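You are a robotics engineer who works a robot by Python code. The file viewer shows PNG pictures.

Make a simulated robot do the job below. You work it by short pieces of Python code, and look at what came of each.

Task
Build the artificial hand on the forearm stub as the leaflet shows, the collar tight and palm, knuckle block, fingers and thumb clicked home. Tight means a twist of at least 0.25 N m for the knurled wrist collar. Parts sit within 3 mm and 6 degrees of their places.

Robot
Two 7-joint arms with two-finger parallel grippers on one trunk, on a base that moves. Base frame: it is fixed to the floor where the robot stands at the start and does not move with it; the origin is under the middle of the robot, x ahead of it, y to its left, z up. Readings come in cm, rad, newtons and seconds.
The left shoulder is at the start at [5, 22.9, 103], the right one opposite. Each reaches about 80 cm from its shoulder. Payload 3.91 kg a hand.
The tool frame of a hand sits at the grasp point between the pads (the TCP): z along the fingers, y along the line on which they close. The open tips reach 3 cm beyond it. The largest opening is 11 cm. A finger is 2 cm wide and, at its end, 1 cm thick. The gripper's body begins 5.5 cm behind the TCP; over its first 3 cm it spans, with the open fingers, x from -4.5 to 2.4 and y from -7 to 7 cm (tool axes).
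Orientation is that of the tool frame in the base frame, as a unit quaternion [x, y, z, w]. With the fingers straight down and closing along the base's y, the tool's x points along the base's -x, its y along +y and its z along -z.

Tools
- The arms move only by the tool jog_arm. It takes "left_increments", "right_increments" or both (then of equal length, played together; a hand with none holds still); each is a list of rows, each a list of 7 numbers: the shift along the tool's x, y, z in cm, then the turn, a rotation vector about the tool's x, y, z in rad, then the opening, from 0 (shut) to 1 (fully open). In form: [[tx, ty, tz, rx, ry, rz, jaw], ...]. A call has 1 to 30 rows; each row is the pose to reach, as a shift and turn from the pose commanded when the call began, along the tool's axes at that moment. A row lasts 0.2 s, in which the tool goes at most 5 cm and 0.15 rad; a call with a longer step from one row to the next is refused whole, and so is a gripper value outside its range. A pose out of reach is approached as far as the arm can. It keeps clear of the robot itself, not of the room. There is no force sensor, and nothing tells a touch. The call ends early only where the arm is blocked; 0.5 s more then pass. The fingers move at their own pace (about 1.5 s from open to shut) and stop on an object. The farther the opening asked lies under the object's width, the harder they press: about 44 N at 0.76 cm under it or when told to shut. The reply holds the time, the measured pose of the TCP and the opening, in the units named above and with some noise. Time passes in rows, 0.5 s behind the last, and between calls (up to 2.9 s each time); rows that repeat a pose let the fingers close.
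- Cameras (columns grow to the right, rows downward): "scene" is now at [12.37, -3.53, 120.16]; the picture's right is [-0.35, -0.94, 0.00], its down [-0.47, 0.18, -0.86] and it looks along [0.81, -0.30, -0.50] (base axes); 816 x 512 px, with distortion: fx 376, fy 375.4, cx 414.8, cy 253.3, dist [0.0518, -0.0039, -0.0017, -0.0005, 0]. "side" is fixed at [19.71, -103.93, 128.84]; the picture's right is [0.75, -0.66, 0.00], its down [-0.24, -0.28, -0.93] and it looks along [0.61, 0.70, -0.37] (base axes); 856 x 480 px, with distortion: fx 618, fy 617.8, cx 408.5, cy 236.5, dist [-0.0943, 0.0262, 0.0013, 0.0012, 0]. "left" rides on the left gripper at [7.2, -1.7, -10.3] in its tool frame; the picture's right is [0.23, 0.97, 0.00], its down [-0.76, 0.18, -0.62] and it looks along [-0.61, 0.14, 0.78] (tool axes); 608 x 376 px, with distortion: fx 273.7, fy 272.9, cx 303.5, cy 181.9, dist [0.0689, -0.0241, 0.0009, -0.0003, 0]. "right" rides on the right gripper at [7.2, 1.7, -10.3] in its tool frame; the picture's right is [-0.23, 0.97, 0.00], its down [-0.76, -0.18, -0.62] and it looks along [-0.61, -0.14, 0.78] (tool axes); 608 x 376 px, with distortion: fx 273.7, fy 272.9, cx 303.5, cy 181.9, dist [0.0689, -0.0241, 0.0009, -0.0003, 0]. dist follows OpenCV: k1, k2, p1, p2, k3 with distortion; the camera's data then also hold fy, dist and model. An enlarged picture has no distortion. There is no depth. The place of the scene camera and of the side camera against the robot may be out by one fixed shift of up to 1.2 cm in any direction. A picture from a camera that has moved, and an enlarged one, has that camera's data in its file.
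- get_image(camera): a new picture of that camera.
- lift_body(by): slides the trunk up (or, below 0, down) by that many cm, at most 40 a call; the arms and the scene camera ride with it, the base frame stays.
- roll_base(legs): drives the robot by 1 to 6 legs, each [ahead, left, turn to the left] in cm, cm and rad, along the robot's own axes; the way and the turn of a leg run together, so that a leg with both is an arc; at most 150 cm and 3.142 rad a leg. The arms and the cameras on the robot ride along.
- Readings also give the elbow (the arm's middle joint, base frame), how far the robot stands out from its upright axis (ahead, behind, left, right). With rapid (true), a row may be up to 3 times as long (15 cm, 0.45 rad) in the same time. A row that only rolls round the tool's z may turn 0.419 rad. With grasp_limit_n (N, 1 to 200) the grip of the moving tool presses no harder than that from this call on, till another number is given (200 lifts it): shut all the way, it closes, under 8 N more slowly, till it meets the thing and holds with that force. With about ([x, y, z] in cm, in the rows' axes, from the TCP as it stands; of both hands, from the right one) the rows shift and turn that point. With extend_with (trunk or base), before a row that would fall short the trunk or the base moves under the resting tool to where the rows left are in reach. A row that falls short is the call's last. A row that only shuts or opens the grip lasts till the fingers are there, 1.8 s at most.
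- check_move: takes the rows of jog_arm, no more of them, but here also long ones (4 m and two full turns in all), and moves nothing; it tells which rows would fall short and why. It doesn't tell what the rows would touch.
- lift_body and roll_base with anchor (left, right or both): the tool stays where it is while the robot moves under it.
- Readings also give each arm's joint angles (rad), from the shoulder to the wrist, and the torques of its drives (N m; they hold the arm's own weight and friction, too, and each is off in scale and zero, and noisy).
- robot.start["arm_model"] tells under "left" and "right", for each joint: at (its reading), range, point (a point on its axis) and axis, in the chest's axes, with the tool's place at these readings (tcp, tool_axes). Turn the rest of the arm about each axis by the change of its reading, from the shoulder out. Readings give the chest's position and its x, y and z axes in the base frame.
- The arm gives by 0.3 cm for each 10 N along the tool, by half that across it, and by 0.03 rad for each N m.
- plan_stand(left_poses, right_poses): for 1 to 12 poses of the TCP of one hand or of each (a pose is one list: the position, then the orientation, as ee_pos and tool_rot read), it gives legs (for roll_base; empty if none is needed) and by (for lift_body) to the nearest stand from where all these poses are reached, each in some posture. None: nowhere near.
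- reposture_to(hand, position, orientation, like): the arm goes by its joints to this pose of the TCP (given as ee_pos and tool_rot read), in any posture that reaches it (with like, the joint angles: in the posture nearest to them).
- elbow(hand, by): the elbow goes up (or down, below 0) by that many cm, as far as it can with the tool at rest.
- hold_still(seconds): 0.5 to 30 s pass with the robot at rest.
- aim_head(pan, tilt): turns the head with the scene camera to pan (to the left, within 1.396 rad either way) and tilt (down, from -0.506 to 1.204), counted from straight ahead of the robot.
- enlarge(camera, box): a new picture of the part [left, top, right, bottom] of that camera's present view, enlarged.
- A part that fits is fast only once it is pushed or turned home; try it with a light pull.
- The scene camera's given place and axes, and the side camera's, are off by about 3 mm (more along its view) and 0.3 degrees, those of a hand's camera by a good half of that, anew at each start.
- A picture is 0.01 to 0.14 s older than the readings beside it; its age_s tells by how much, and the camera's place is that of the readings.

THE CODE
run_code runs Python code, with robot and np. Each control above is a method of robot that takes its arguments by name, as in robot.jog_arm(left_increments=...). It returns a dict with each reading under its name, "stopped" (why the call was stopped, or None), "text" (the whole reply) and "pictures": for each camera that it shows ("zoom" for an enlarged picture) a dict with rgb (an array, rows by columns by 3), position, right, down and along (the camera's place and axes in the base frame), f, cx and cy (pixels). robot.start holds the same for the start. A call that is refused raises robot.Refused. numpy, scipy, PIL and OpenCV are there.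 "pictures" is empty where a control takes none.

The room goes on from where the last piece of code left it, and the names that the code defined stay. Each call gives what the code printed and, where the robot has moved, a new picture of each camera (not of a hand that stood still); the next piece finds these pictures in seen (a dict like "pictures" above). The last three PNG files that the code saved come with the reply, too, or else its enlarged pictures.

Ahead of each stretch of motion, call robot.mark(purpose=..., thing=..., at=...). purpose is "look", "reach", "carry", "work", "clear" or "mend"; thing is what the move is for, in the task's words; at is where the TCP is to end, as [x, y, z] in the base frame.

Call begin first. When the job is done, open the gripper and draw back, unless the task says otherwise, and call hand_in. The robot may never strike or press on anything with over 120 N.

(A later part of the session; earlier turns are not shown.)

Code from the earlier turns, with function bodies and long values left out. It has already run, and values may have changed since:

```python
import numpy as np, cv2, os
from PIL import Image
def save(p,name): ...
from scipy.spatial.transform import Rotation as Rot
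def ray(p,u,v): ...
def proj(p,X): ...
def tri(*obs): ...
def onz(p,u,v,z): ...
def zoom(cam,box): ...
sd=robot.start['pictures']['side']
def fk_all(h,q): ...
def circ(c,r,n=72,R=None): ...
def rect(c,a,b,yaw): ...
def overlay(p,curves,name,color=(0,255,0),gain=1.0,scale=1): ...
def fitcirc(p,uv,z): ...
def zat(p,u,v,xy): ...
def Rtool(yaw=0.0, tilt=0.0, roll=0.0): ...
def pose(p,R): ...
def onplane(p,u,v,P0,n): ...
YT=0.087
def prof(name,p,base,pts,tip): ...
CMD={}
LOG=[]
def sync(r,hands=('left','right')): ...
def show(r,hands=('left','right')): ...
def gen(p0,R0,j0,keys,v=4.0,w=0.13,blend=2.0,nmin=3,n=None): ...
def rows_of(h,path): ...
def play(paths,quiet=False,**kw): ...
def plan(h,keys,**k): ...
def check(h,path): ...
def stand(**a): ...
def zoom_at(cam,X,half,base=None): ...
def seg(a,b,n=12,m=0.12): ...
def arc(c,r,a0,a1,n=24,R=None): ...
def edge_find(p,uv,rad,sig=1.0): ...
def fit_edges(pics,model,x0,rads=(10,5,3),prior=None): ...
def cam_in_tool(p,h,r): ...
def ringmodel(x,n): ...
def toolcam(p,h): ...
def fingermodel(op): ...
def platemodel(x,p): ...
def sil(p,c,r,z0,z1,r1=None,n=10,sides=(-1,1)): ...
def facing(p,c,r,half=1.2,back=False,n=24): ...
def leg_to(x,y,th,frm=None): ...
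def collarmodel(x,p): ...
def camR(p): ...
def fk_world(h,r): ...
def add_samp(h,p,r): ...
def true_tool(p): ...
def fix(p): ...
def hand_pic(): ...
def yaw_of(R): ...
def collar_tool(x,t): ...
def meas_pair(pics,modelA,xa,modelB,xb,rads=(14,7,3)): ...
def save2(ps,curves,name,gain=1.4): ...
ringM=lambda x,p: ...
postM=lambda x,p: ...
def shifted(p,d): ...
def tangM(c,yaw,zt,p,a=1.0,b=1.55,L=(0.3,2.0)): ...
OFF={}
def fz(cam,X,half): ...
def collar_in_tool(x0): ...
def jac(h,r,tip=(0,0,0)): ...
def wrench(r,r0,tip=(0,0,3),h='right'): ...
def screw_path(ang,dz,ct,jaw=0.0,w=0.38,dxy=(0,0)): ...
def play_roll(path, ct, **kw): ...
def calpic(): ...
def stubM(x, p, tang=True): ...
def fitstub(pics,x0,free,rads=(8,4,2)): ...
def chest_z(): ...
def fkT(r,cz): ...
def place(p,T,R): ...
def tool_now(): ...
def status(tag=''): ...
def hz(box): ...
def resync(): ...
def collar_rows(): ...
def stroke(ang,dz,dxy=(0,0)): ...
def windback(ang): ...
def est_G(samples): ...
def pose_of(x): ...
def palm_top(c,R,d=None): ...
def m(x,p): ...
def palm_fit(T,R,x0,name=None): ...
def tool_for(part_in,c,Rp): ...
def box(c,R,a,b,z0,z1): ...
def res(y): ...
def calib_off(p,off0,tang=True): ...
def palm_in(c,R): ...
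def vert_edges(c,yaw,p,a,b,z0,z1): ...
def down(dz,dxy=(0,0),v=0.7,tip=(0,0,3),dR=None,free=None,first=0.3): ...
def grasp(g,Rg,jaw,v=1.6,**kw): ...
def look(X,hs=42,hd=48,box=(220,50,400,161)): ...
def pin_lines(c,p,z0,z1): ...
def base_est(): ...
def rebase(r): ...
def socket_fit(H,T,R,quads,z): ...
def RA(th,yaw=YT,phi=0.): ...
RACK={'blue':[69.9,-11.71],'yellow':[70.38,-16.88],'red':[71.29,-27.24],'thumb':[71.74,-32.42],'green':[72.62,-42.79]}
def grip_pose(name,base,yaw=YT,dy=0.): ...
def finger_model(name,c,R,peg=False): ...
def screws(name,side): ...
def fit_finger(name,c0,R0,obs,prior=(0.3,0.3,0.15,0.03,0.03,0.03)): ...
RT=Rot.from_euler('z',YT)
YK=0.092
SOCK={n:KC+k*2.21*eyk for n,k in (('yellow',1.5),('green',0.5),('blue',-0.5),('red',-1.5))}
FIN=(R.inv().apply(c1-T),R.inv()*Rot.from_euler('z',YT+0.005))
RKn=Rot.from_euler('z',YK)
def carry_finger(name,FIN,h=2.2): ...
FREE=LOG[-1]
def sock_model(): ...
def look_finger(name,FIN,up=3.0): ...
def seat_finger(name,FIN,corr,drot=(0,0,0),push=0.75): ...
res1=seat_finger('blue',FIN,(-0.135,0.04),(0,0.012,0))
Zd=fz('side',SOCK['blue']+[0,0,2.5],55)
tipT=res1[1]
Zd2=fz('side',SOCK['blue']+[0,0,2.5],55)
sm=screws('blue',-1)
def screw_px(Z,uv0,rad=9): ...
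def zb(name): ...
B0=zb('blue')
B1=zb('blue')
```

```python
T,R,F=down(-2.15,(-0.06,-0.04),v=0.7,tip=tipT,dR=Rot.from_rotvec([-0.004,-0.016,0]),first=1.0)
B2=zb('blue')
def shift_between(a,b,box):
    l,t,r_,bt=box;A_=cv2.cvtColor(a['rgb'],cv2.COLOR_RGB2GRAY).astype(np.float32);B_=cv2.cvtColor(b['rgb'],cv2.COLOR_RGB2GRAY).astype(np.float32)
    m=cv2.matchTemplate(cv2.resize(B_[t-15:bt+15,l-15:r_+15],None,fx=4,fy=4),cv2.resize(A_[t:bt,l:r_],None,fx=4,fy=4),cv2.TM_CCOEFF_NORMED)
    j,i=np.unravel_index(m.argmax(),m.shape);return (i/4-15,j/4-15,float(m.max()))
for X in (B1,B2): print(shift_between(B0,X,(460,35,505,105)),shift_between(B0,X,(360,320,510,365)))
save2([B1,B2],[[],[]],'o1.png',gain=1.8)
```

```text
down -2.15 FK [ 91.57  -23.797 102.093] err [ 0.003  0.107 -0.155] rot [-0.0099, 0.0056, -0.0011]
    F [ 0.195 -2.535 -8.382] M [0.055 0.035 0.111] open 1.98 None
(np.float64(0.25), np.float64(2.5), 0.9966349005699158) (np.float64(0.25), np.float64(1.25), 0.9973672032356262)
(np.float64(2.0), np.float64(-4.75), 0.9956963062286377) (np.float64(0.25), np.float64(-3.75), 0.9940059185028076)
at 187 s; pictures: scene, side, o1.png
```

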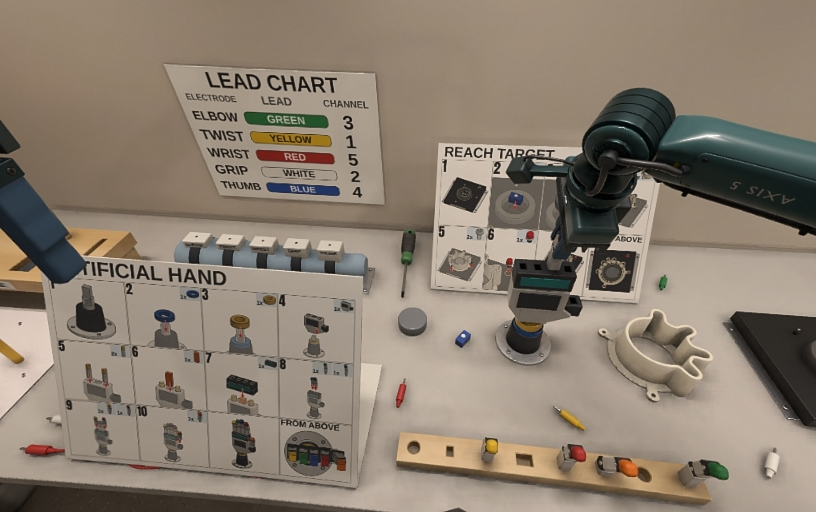

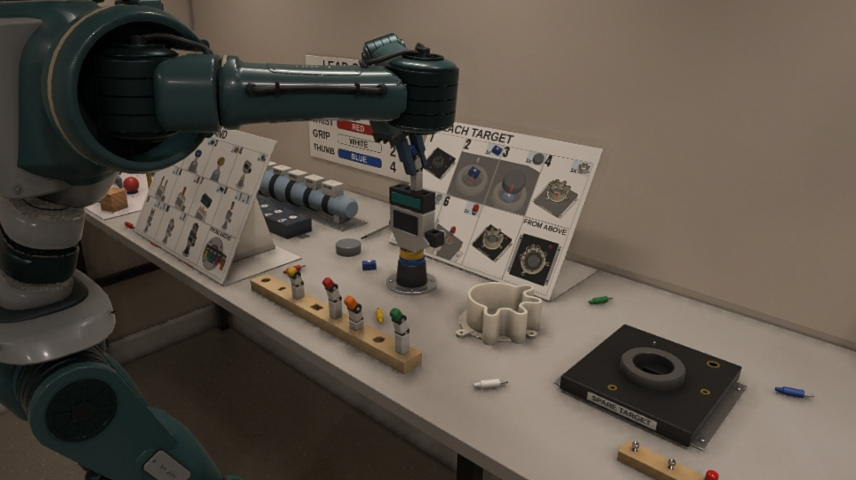

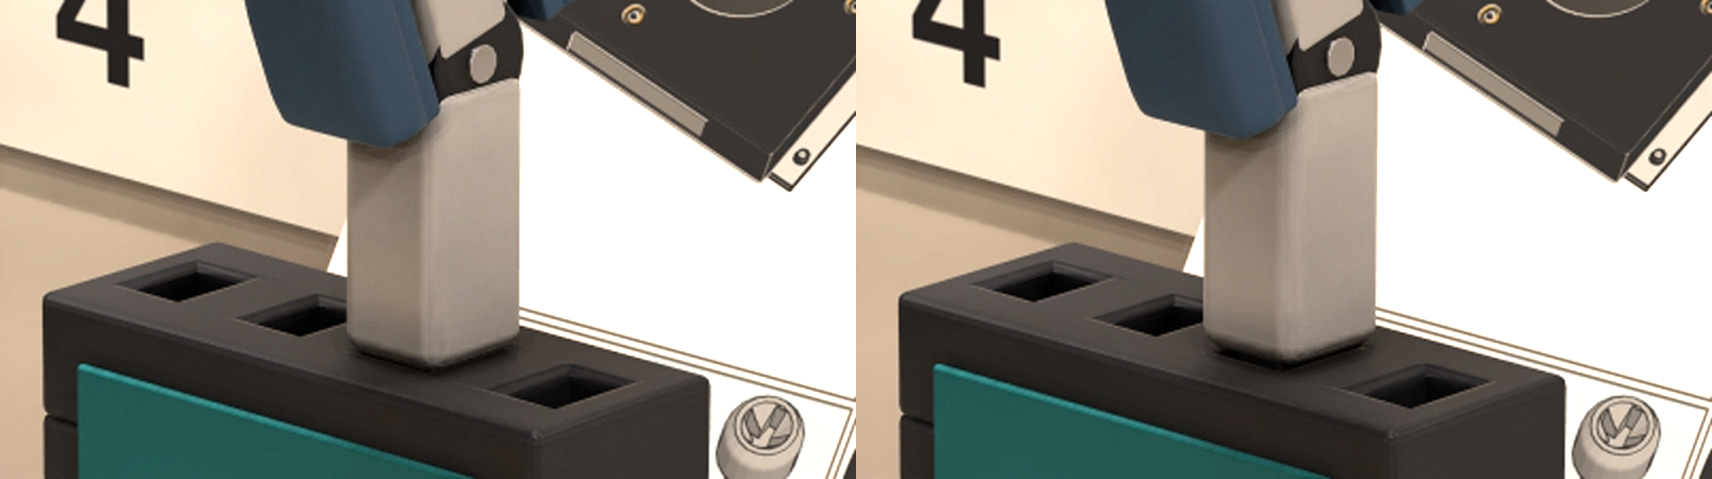

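```python
print(shift_between(Zd2,Zd,(440,183,468,225)))
def release_and_go(name,nxt,dz=0.75,yaw=YT):
    robot.mark(purpose='clear',thing=name+' finger',at=[float(v) for v in CMD['right'][0]+[-3,0,7]])
    p0,R0=CMD['right'];p0=p0+[0,0,-dz]
    r=play({'right':[(p0,R0,0.0),(p0,R0,0.0),(p0,R0,0.33)]},quiet=True)
    Bn=zb(name);ax0=R0.apply([0,0,1])
    g,Rg=grip_pose(nxt,[*RACK[nxt],78.27],yaw);ax=Rg.apply([0,0,1])
    robot.mark(purpose='reach',thing=nxt+' finger',at=[float(v) for v in g])
    out=p0-8.0*ax0
    pa=plan('right',[(out,R0,0.33),(g-10*ax+[4,0,5],Rg,0.35),(g-9*ax,Rg,0.35),(g-2.0*ax,Rg,0.35)],blend=2.2)
    check('right',pa)
    r=play({'right':pa});T,R=status()
    Hf=hz([200,60,420,196]);Zd=fz('side',[*RACK[nxt],82.5],50)
    save2([Hf,Zd],[finger_model(nxt,np.array([*RACK[nxt],78.27]),RT)]*2,'o1.png',gain=1.5)
    save2([Hf,Zd],[[],[]],'o2.png',gain=1.5)
    return Bn,Hf,Zd
B3,Hf,Zd=release_and_go('blue','green')
print(shift_between(B0,B3,(460,35,505,105)),shift_between(B0,B3,(360,320,510,365)))
```

```text
(np.float64(-2.75), np.float64(0.75), 0.9948519468307495)
right 15 rows: every row is in reach
t 191.5 stopped None base [34.98, -13.15, 0.09] chest [34.8, -13.17, 119.28]
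right [ 70.76 -42.88  86.56] open 3.85 err [-0.131  0.061  0.317] rot [0.001 0.004 0.003]
   q [ 1.061  1.497 -1.689  2.325 -2.431  0.955 -0.45 ] tau [ 4.65  4.69  4.46  1.93 -0.42 -0.34  0.07] elbow [48.15, -66.02, 117.1]
 FK [ 70.873 -42.961  86.507] err [-0.018 -0.02   0.265] rot [0.0014, 0.0026, 0.0031]
(np.float64(-1.5), np.float64(-7.0), 0.9949843287467957) (np.float64(-0.75), np.float64(-6.0), 0.9906747341156006)
at 191 s; pictures: scene, right, side, o1.png, o2.png
```

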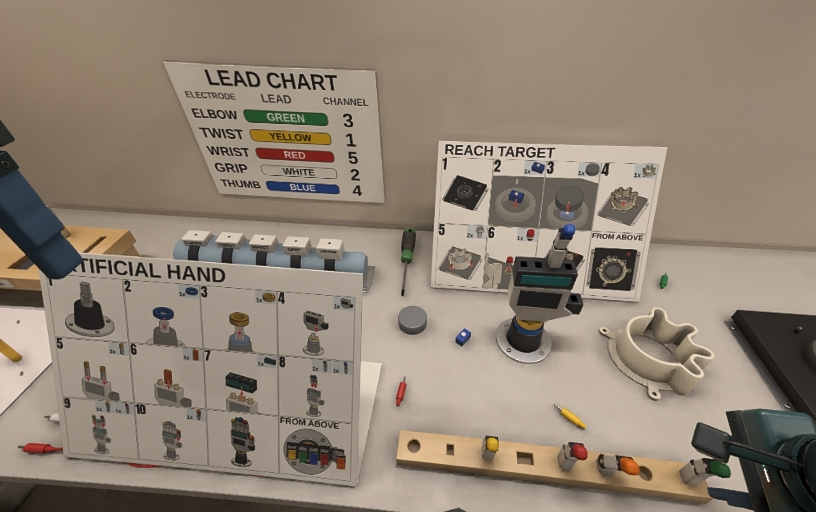

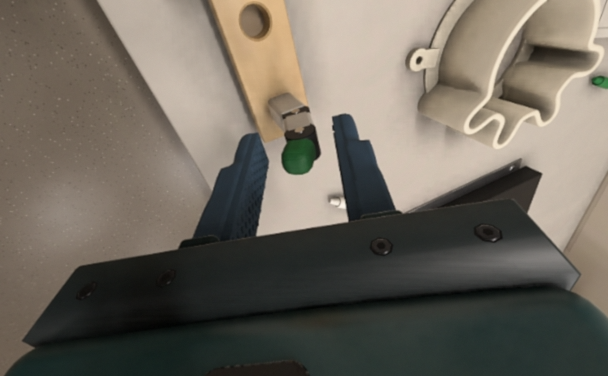

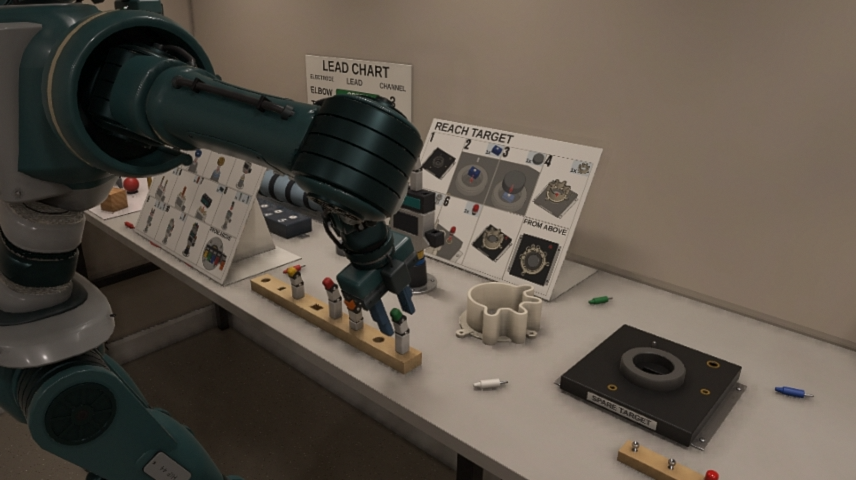

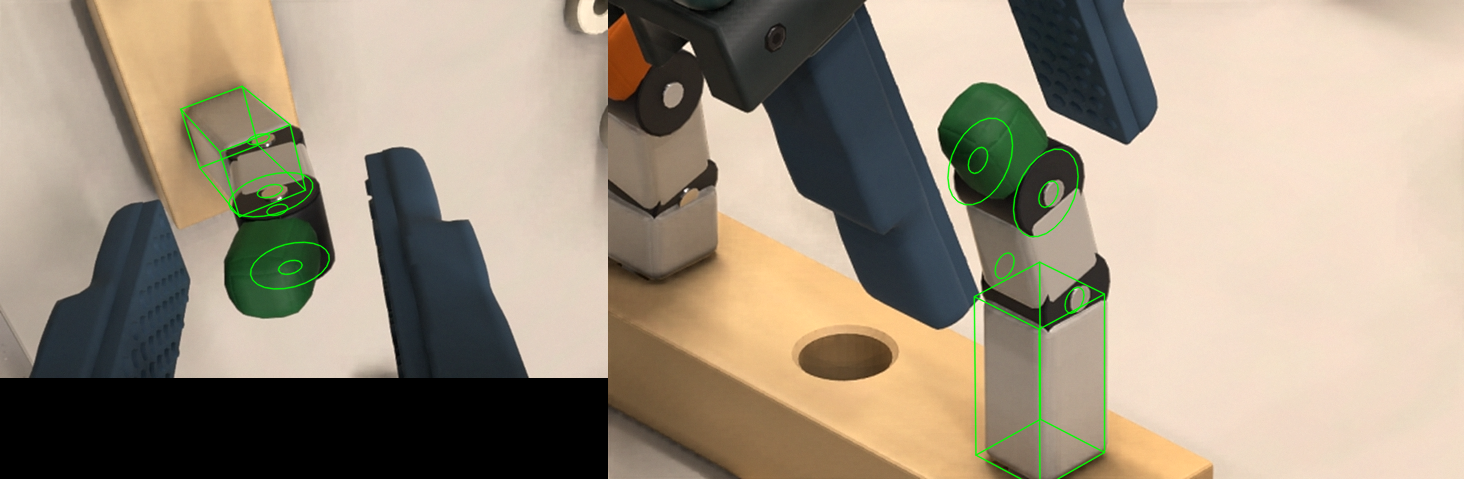

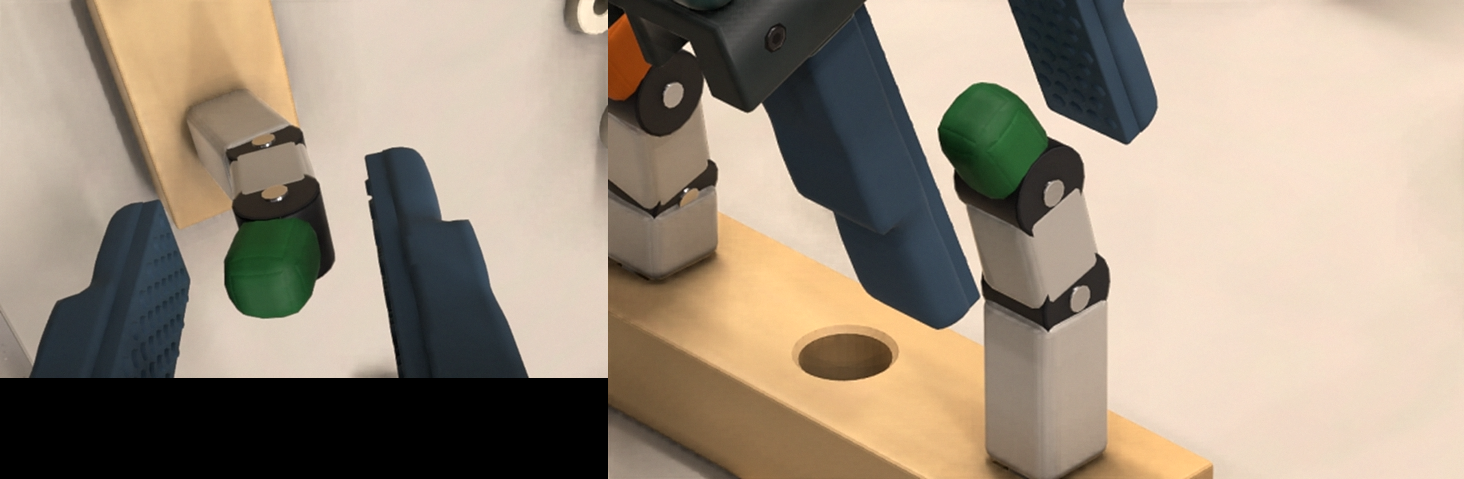

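```python
for X in (B1,B2,B3): print('knuckle',shift_between(B0,X,(480,360,660,440)))
for l in LOG[-8:-1]: print(l['clock'],np.array(l['right_joint torques']),np.array(l['right_joint angles']),wrench(l,FREE,tipT)[:3],l['right_opening'],l['chest position'])
def crop(Z,box,s=3,gain=1.8):
    l,t,r_,b=box;return cv2.resize(np.clip(Z['rgb'][t:b,l:r_].astype(float)*gain,0,255).astype(np.uint8),None,fx=s,fy=s,interpolation=cv2.INTER_CUBIC)
B4=zb('blue')
Image.fromarray(np.hstack([crop(X,(325,30,545,400),2) for X in (B0,B1,B2,B3)])).save('o1.png')
save(fz('scene',SOCK['blue']+[0,0,2],40),'o2.png')
```

```text
knuckle (np.float64(0.0), np.float64(0.25), 0.9936397075653076)
knuckle (np.float64(0.0), np.float64(0.0), 0.9956392049789429)
knuckle (np.float64(0.25), np.float64(0.25), 0.9914155602455139)
180.3 [13.6   0.21  6.42 -0.34 -0.46 -0.41  0.03] [ 1.541  0.651 -1.468  1.662 -1.909  1.452 -0.56 ] [0. 0. 0.] 1.94 [34.9, -13.16, 119.75]
181.5 [12.51 -1.28  5.91  0.19  0.13 -0.64  0.1 ] [ 1.517  0.644 -1.482  1.656 -1.927  1.438 -0.553] [ 1.088 -1.982  1.801] 1.98 [34.9, -13.18, 119.75]
182.8 [ 4.16 -1.32  0.64  0.63  1.08 -0.78  0.08] [ 1.503  0.644 -1.489  1.66  -1.95   1.424 -0.543] [-0.834 -3.969 18.513] 1.98 [34.7, -13.27, 119.9]
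184.0 [16.23  0.3   8.96  0.64 -0.43 -0.67  0.01] [ 1.508  0.644 -1.485  1.651 -1.93   1.431 -0.555] [ 1.628 -0.498 -6.495] 1.98 [34.96, -13.13, 119.82]
185.5 [ 1.06 -1.9  -1.7   0.54  1.4  -0.86  0.14] [ 1.497  0.646 -1.48   1.649 -1.937  1.421 -0.559] [-1.788 -5.305 25.395] 1.99 [34.66, -13.13, 119.96]
187.0 [18.06 -1.43  9.68  0.63 -0.72 -1.23  0.17] [ 1.508  0.635 -1.482  1.642 -1.925  1.442 -0.559] [ 0.195 -2.535 -8.382] 1.98 [34.97, -13.18, 119.82]
188.0 [13.24  0.15  6.62 -0.28 -0.28 -0.37  0.03] [ 1.496  0.644 -1.484  1.655 -1.937  1.421 -0.557] [ 0.651 -0.089 -0.07 ] 3.67 [34.81, -13.18, 119.8]
at 191 s; pictures: o1.png, o2.png
```

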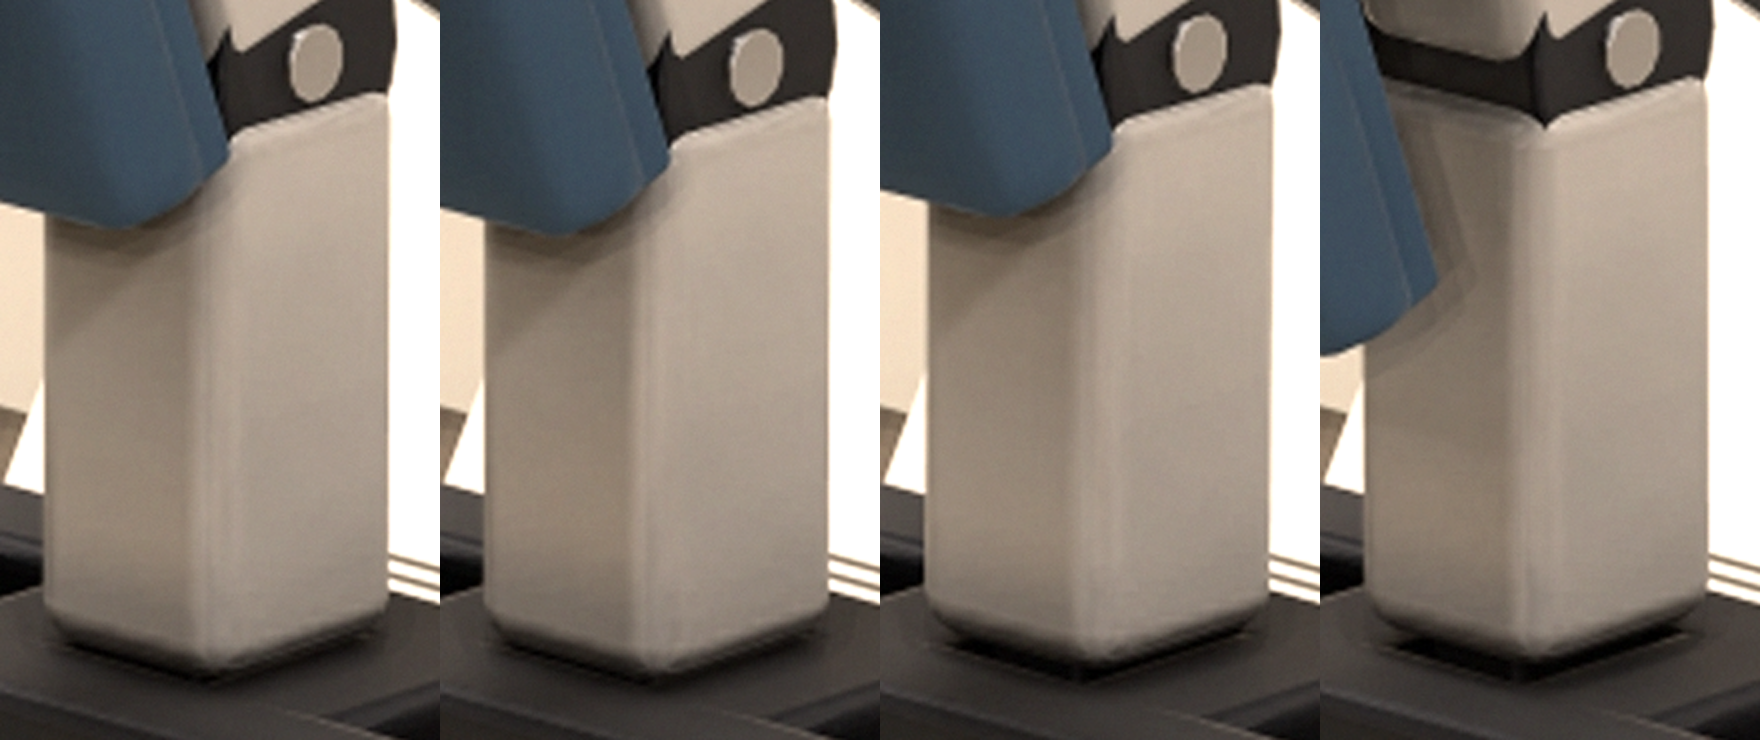

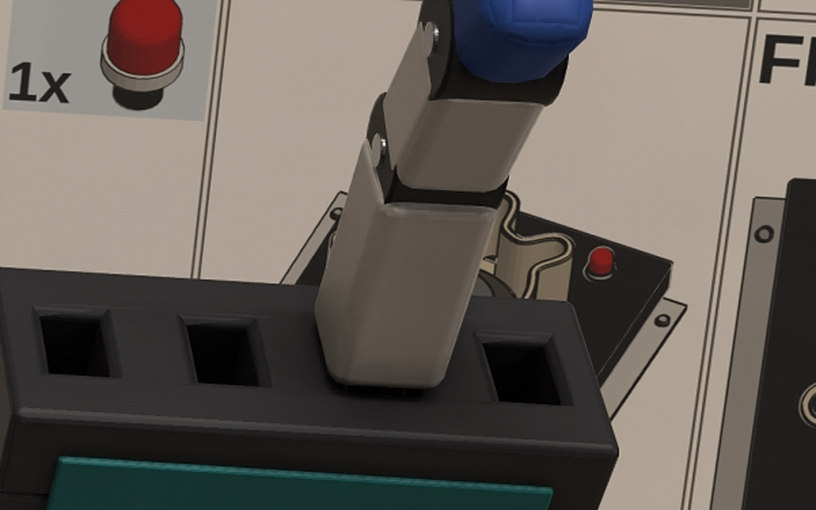

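```python
def take_finger(name,hp,sp_,dy=0.,Hf=None,Zd=None):
    sp,sm=screws(name,1),screws(name,-1);obs=[(Hf,sp[0],*hp[0]),(Hf,sp[1],*hp[1])]
    if sp_: obs+=[(Zd,sm[0],*sp_[0]),(Zd,sm[1],*sp_[1])]
    c1,R1=fit_finger(name,np.array([*RACK[name],78.27]),RT,obs,prior=(0.3,0.3,0.06,0.005,0.005,0.005))
    g,Rg=grip_pose(name,c1,YT,dy)
    robot.mark(purpose='reach',thing=name+' finger',at=[float(v) for v in g])
    T,R=grasp(g,Rg,0.3,v=1.0,grasp_limit_n=35)
    return (R.inv().apply(c1-T),R.inv()*RT)
FIN=take_finger('green',[(263,139),(275,193)],[(472,298),(446,194)],dy=0.15,Hf=Hf,Zd=Zd)
def carry_finger(name,FIN,h=2.0,side=0.):
    Th,Rd=tool_for(FIN,SOCK[name]+[0,0,h],RKn)
    robot.mark(purpose='carry',thing=name+' finger',at=[float(Th[0]),float(Th[1]),float(Th[2]-h)])
    p0,R0=CMD['right']
    top=Th+[0,0,2.2]
    pa=plan('right',[(p0+[0,0,4.5],None,0),(p0+[2,0,12],None,0),(top+RKn.apply([-9,side,1]),Rd,0),(top+RKn.apply([-2,side,0.5]),Rd,0),(top,Rd,0),(Th,Rd,0)],blend=1.5,v=3.5)
    check('right',pa)
    return pa
pa=carry_finger('green',FIN,side=1.2)
for p,R,j in pa[-9:]: print(RKn.inv().apply(p+R.apply(FIN[0])-SOCK['green']))
```

```text
fit [ 0.103 -0.037  0.009  0.004 -0.001  0.   ] res [-0.177  0.902 -0.212 -0.908  0.085  0.559  0.304 -0.81 ]
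grasp FK [ 71.744 -42.842  84.507] err [ 0.004 -0.093  0.295] rot [0.0021, 0.0086, 0.0024]
   open 1.95 None
right 16 rows: every row is in reach
[-14.312  -9.252  -0.069]
[-12.864  -6.403   1.367]
[-11.416  -3.554   2.803]
[-9.969 -0.706  4.239]
[-7.832  1.184  5.108]
[-4.35   1.2    4.868]
[-1.049  0.617  4.442]
[-0.009  0.005  2.826]
[0. 0. 2.]
at 194 s; pictures: scene, right, side
```

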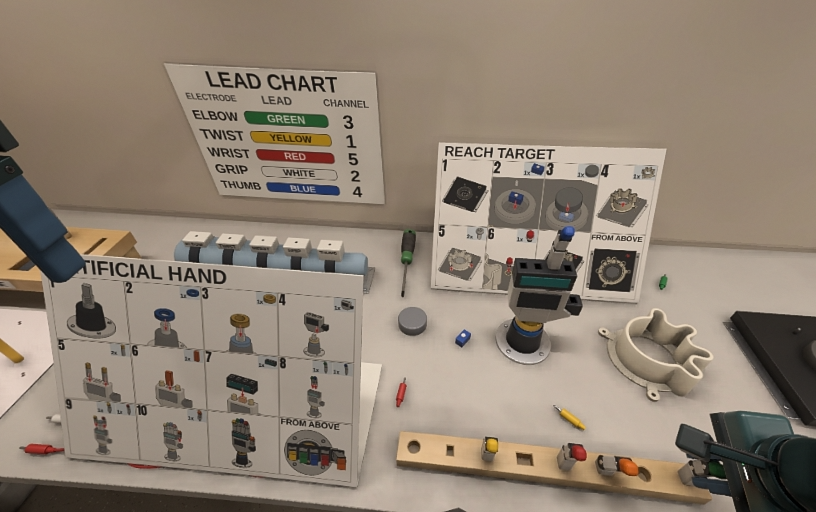

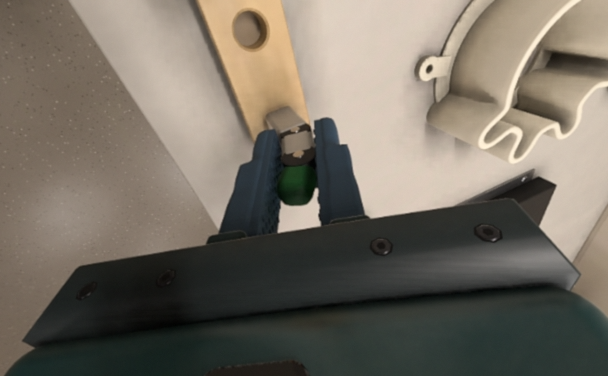

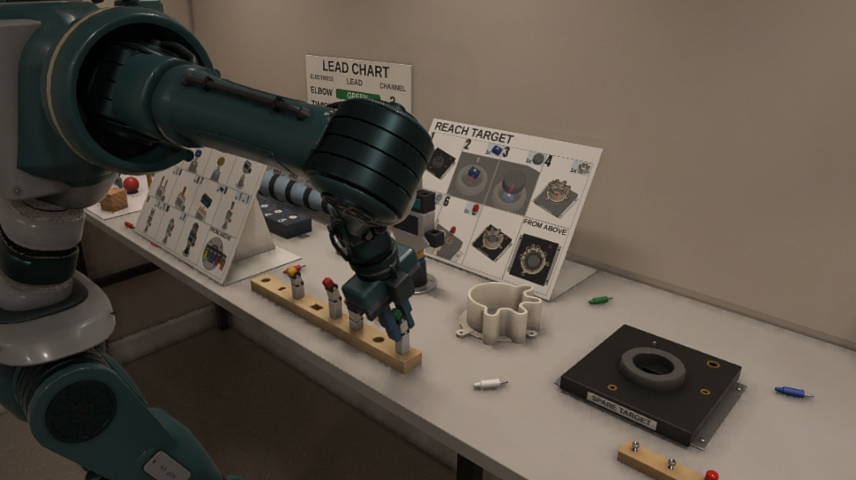

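```python
r=play({'right':pa});T,R=status();FREE=LOG[-1]
Zs,Zd,Zh,c,Rf=look_finger('green',FIN)
print(shift_between(B0,zb('blue'),(460,35,505,105)))
```

```text
t 197.5 stopped None base [34.98, -13.15, 0.09] chest [34.93, -13.15, 120.23]
right [ 91.24 -21.62 103.54] open 1.92 err [-0.136  0.099  0.162] rot [-0.001 -0.006  0.002]
   q [ 1.534  0.595 -1.489  1.648 -1.923  1.442 -0.517] tau [13.79  0.47  6.26  0.08 -0.47 -0.39  0.11] elbow [69.97, -48.87, 119.18]
 FK [ 91.265 -21.7   103.59 ] err [-0.111  0.02   0.211] rot [-0.0009, -0.0026, 0.0031]
model offset [-0.091  0.016  0.814] [-0.001 -0.003  0.003]
(np.float64(-1.75), np.float64(-7.0), 0.9879263043403625)
at 197 s; pictures: scene, right, side, o1.png, o2.png, o3.png
```

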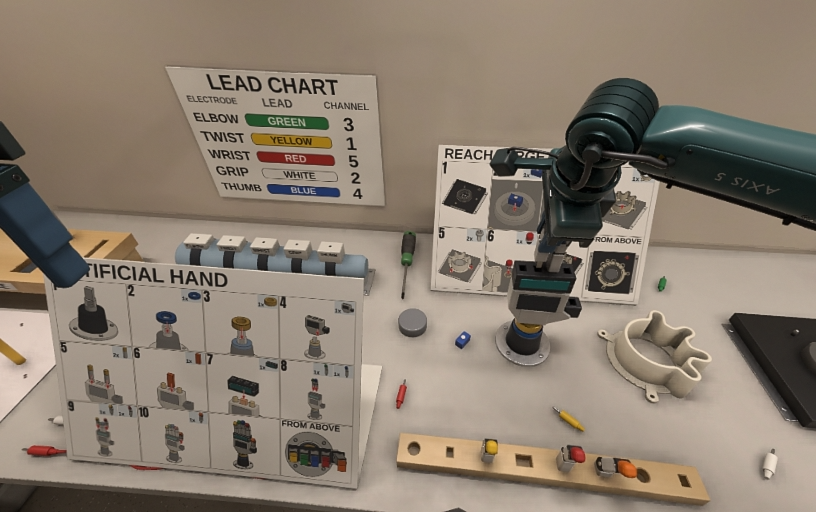

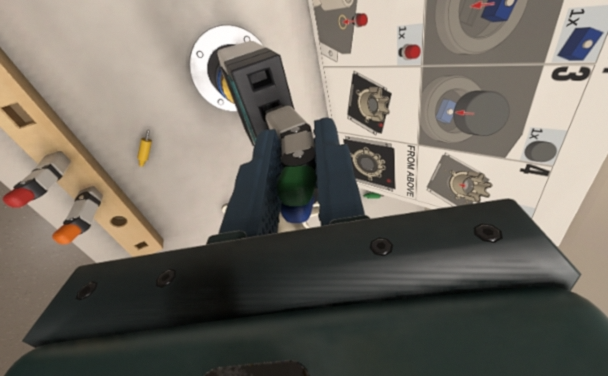

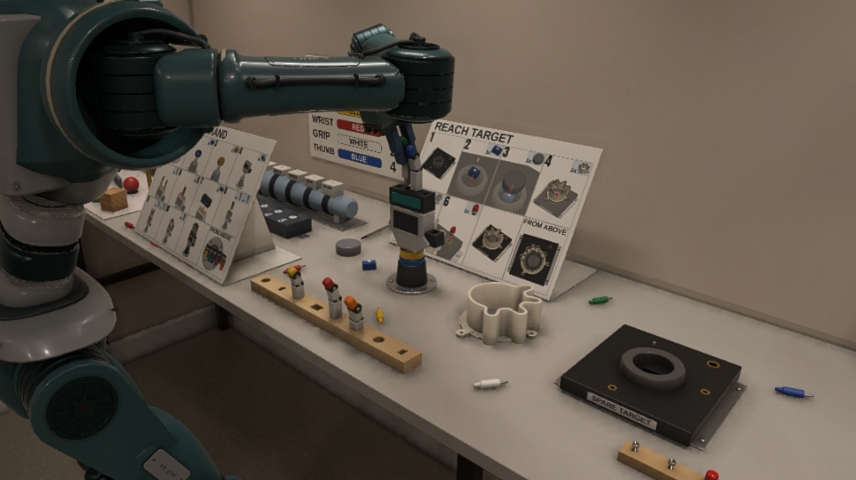

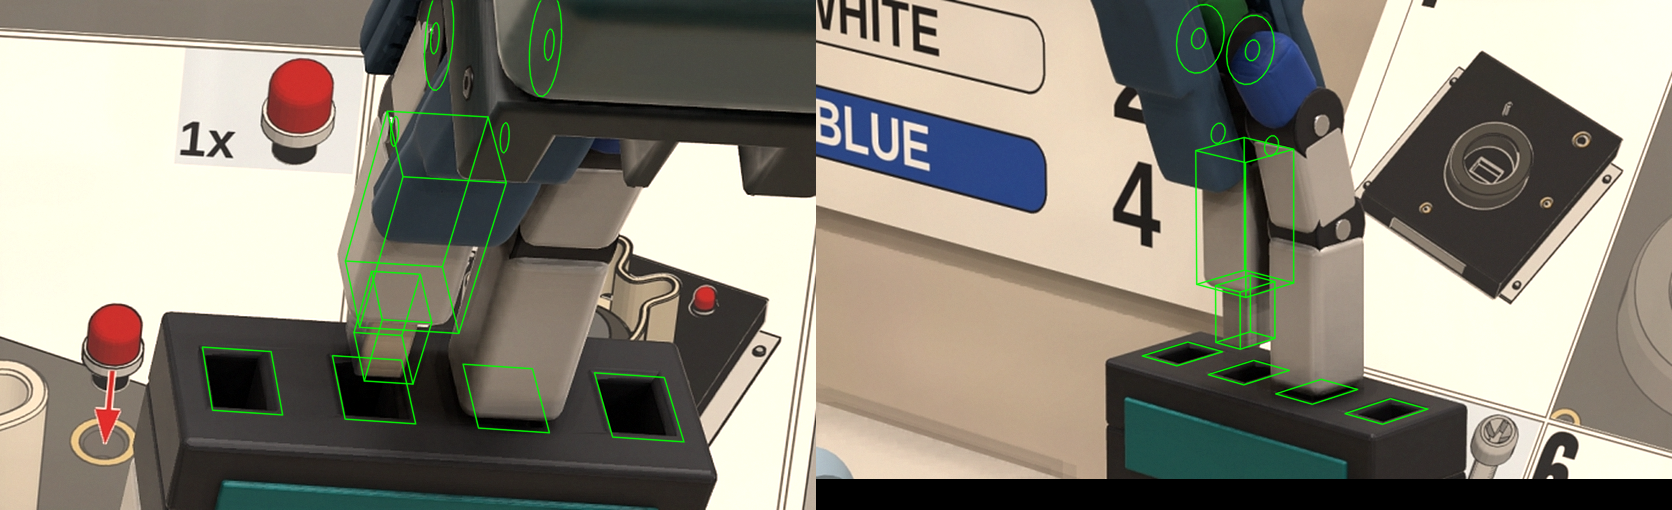

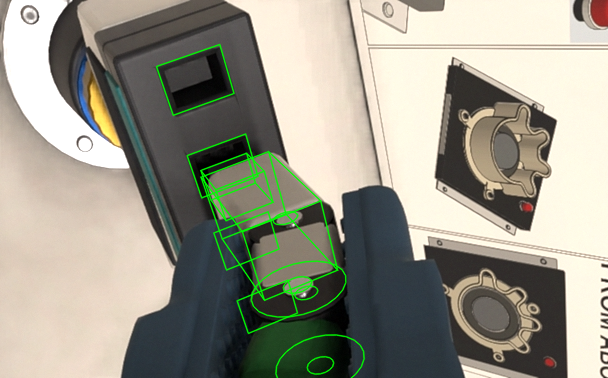

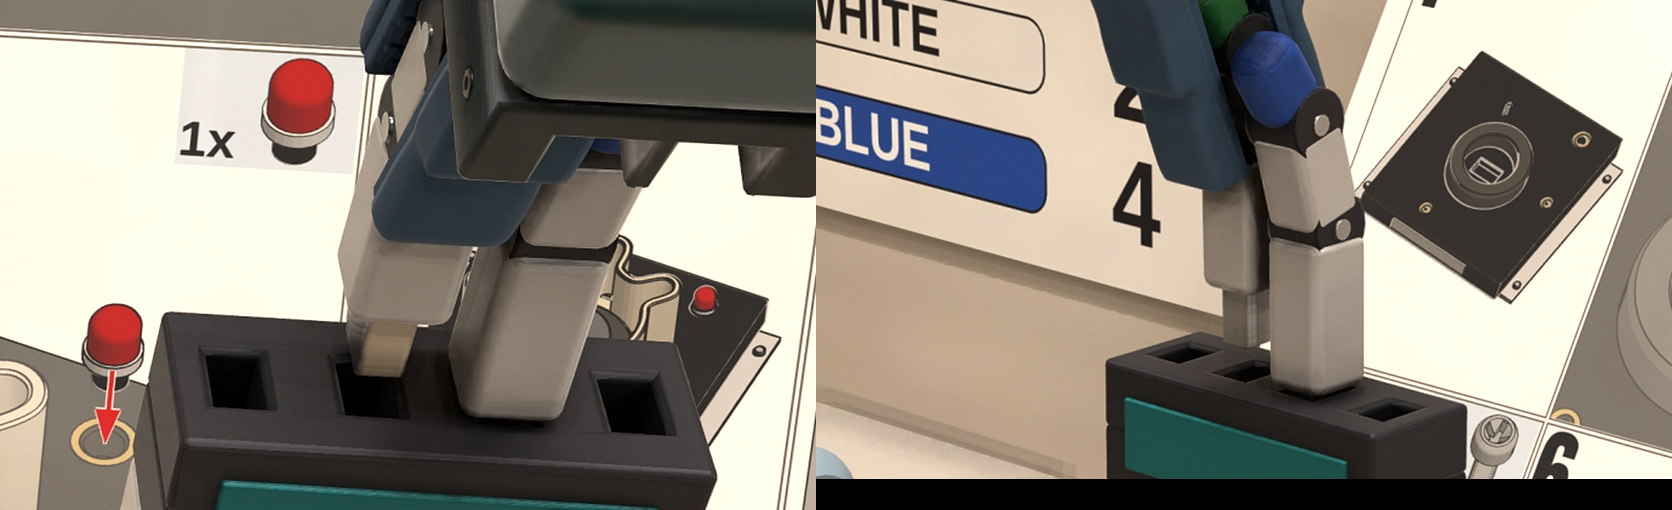

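```python
def enter(name,FIN,corr,drot=(0,0,0),S=None):
    S=SOCK[name] if S is None else S
    T,R=tool_now();tipT=FIN[0]+FIN[1].apply([0,0,-1.4]);arm=R.apply(tipT);h=(T+arm)[2]-S[2]
    d=np.array(corr)-np.cross(drot,arm)[:2]
    dR=Rot.from_rotvec(drot) if np.any(drot) else None
    T,R,F=down(h+0.8,d,v=0.55,tip=tipT,dR=dR)
    depth=S[2]-(T+R.apply(tipT))[2];print('   depth',depth,'tip',T+R.apply(tipT)-S)
    return depth,F,tipT
def push(name,tipT,dz,S=None):
    S=SOCK[name] if S is None else S
    T,R=tool_now();robot.mark(purpose='work',thing=name+' finger' if name!='thumb' else 'thumb',at=[float(T[0]),float(T[1]),float(T[2]-0.4)])
    T,R,F=down(dz,(0.04,0.0),v=0.5,tip=tipT,dR=Rot.from_rotvec([0.002,0.012,0]),first=dz);d=S[2]-(T+R.apply(tipT))[2];print('   depth',d);return d,F
depth,F,tipT=enter('green',FIN,(-0.09,-0.01),(0,0.02,0))
Bg0=zb('green')
if depth>0.5:
    d,F=push('green',tipT,1.15-depth+1.15)
Bg1=zb('green')
Image.fromarray(np.hstack([crop(X,(325,30,675,420),2) for X in (Bg0,Bg1)])).save('o1.png')
```

```text
down 1.61 FK [ 91.352 -21.615 102.197] err [-0.086  0.114  0.433] rot [-0.0013, -0.0028, 0.0031]
    F [ 0.498 -0.974  3.737] M [-0.014  0.002 -0.048] open 1.92 None
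   depth 0.5971859525224517 tip [-0.156  0.097 -0.597]
down 1.70 FK [ 91.495 -21.676 101.573] err [0.017 0.054 1.511] rot [-0.0004, -0.019, 0.0027]
    F [-1.509 -3.41  21.91 ] M [-0.019  0.008 -0.023] open 1.92 None
   depth 1.2177746892724883
at 200 s; pictures: scene, right, side, o1.png
```

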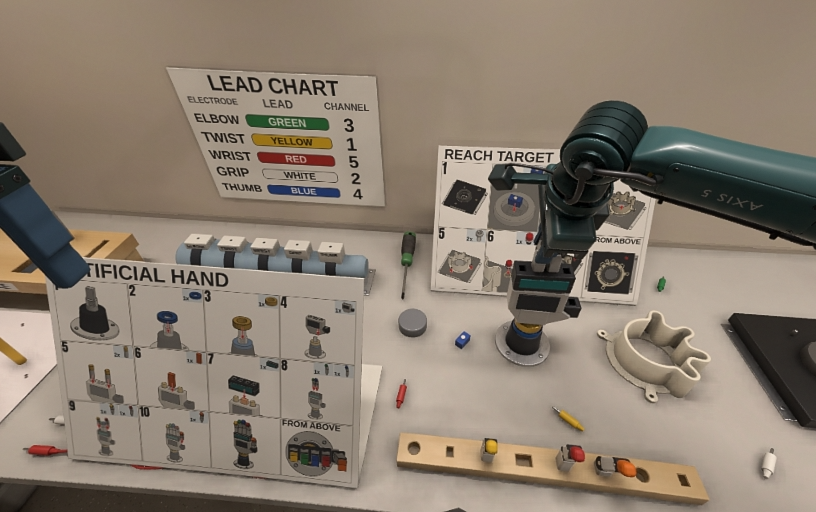

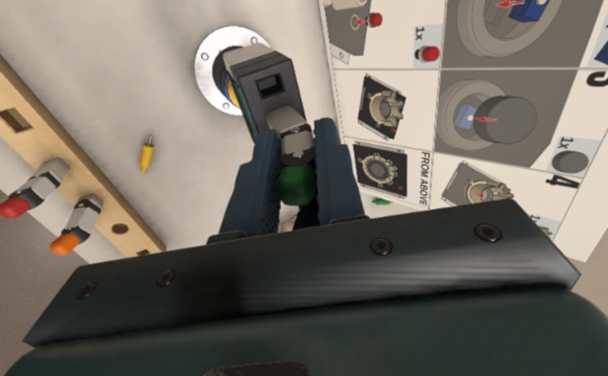

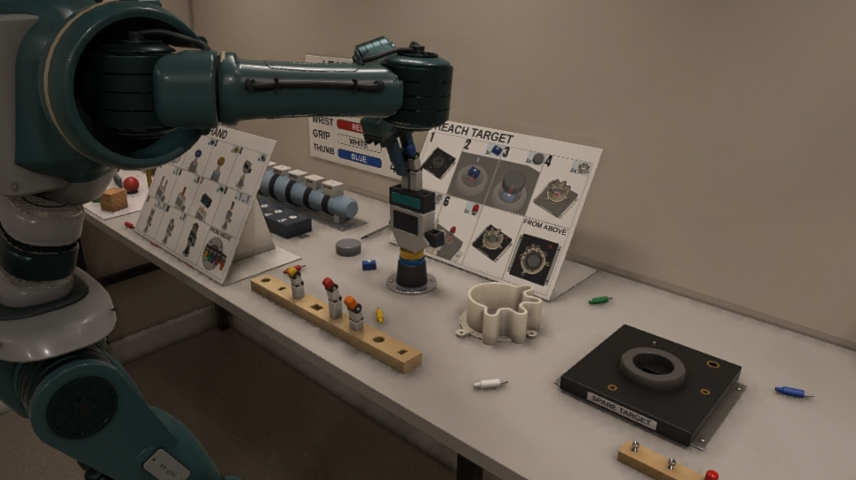

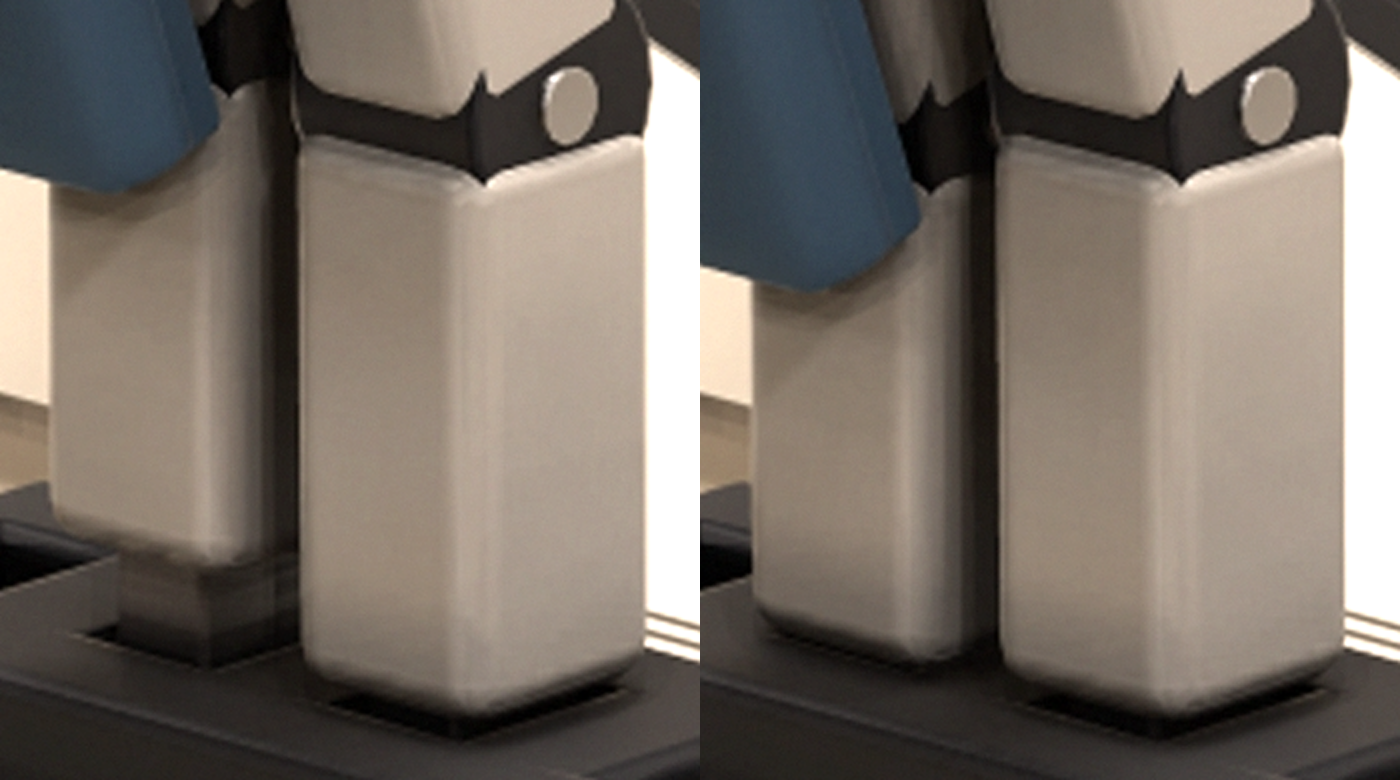

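```python
def ease_open(name,jaw=0.33,e_free=0.22):
    T,R=tool_now();p0,R0=CMD['right'];dz=max(0,T[2]-p0[2]-e_free-0.15)
    robot.mark(purpose='clear',thing=name+' finger' if name!='thumb' else 'thumb',at=[float(v) for v in T])
    R1=Rot.from_rotvec([-0.002,-0.012,0])*R0;p1=p0+[-0.04,0,dz]
    pa=plan('right',[(p1,R1,0.0)],v=0.8,nmin=2)
    r=play({'right':pa+[(p1,R1,0.0),(p1,R1,jaw)]},quiet=True);return status('open')
ease_open('green')
Bg2=zb('green')
print(shift_between(Bg1,Bg2,(350,300,450,370)))
Image.fromarray(np.hstack([crop(X,(325,30,675,420),2) for X in (Bg1,Bg2)])).save('o1.png')
```

```text
open FK [ 91.452 -21.637 101.315] err [0.014 0.093 0.112] rot [-0.0031, 0.0019, 0.0025]
(np.float64(0.75), np.float64(-0.75), 0.9952527284622192)
at 201 s; pictures: scene, right, side, o1.png
```

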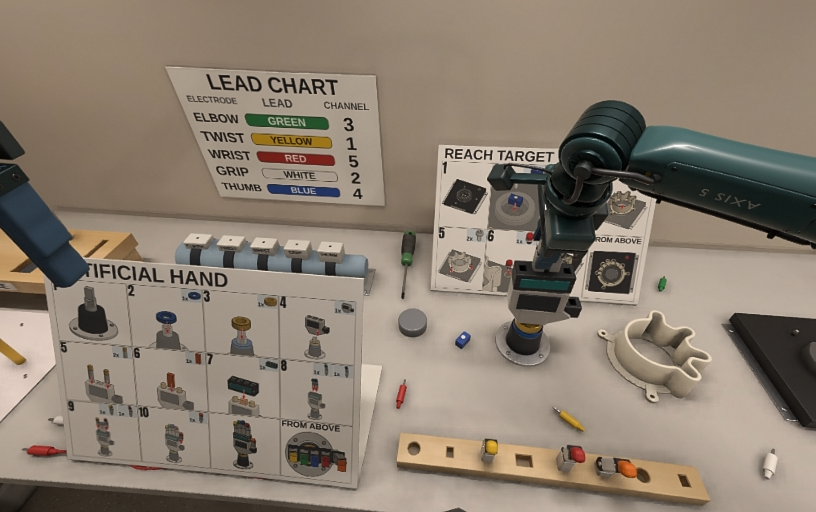

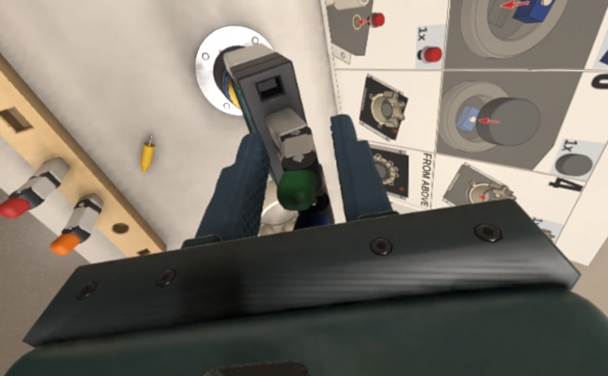

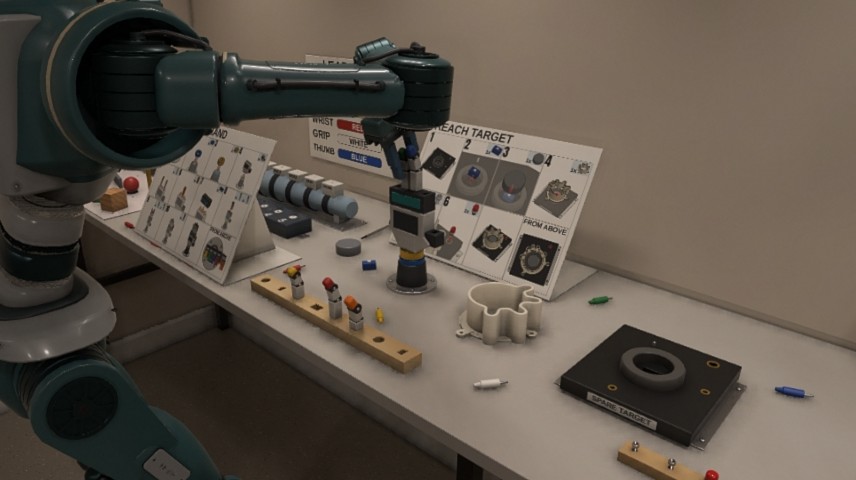

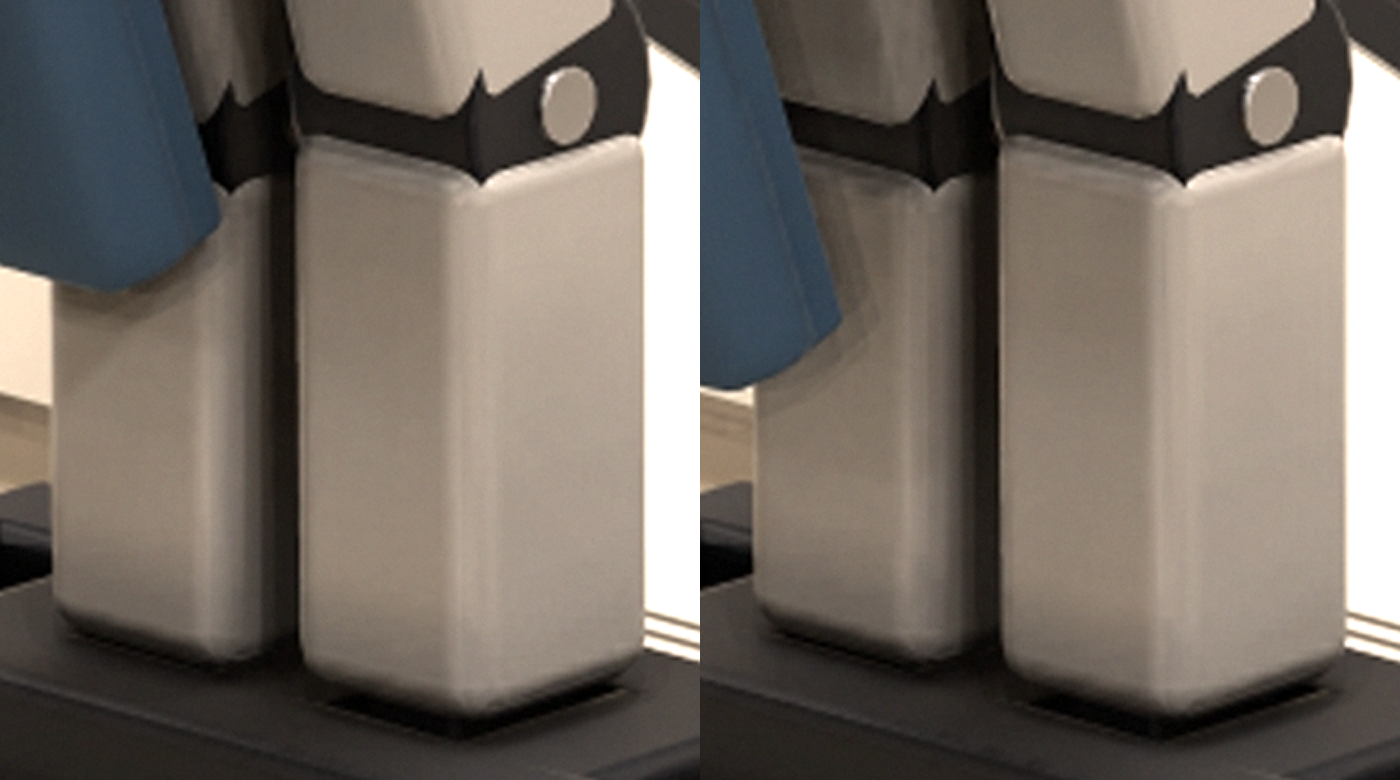

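```python
g,Rg=grip_pose('blue',SOCK['blue']+[0,0,0.3],YK,-0.15)
robot.mark(purpose='mend',thing='blue finger',at=[float(v) for v in g])
T,R=grasp(g,Rg,0.33,v=0.9,grasp_limit_n=35)
tipT=R.inv().apply(SOCK['blue']+[0,0,0.3-1.4]-T)
Bb0=zb('blue')
T,R,F=down(1.35,(0.04,0.0),v=0.5,tip=tipT,dR=Rot.from_rotvec([0.002,0.012,0]),first=1.35)
Bb1=zb('blue')
print([shift_between(B0,X,(460,35,505,105)) for X in (Bb0,Bb1)])
ease_open('blue')
Bb2=zb('blue');print(shift_between(B0,Bb2,(460,35,505,105)))
Image.fromarray(np.hstack([crop(X,(225,30,575,420),2) for X in (Bb1,Bb2)])).save('o1.png')
```

```text
grasp FK [ 91.525 -24.086 102.028] err [-0.067  0.118  0.233] rot [-0.0016, 0.0014, 0.0043]
   open 2.0 None
down 1.35 FK [ 91.679 -24.206 101.901] err [ 0.047 -0.001  1.456] rot [0.0083, -0.0151, 0.0013]
    F [-2.854 -1.455 20.334] M [-0.021  0.011 -0.024] open 2.0 None
[(np.float64(-6.0), np.float64(-5.75), 0.9930219650268555), (np.float64(-2.75), np.float64(2.5), 0.991101861000061)]
open FK [ 91.514 -24.163 101.788] err [-0.077  0.041  0.257] rot [0.0004, 0.0008, 0.0025]
(np.float64(-2.25), np.float64(0.5), 0.9937211275100708)
at 206 s; pictures: scene, right, side, o1.png
```

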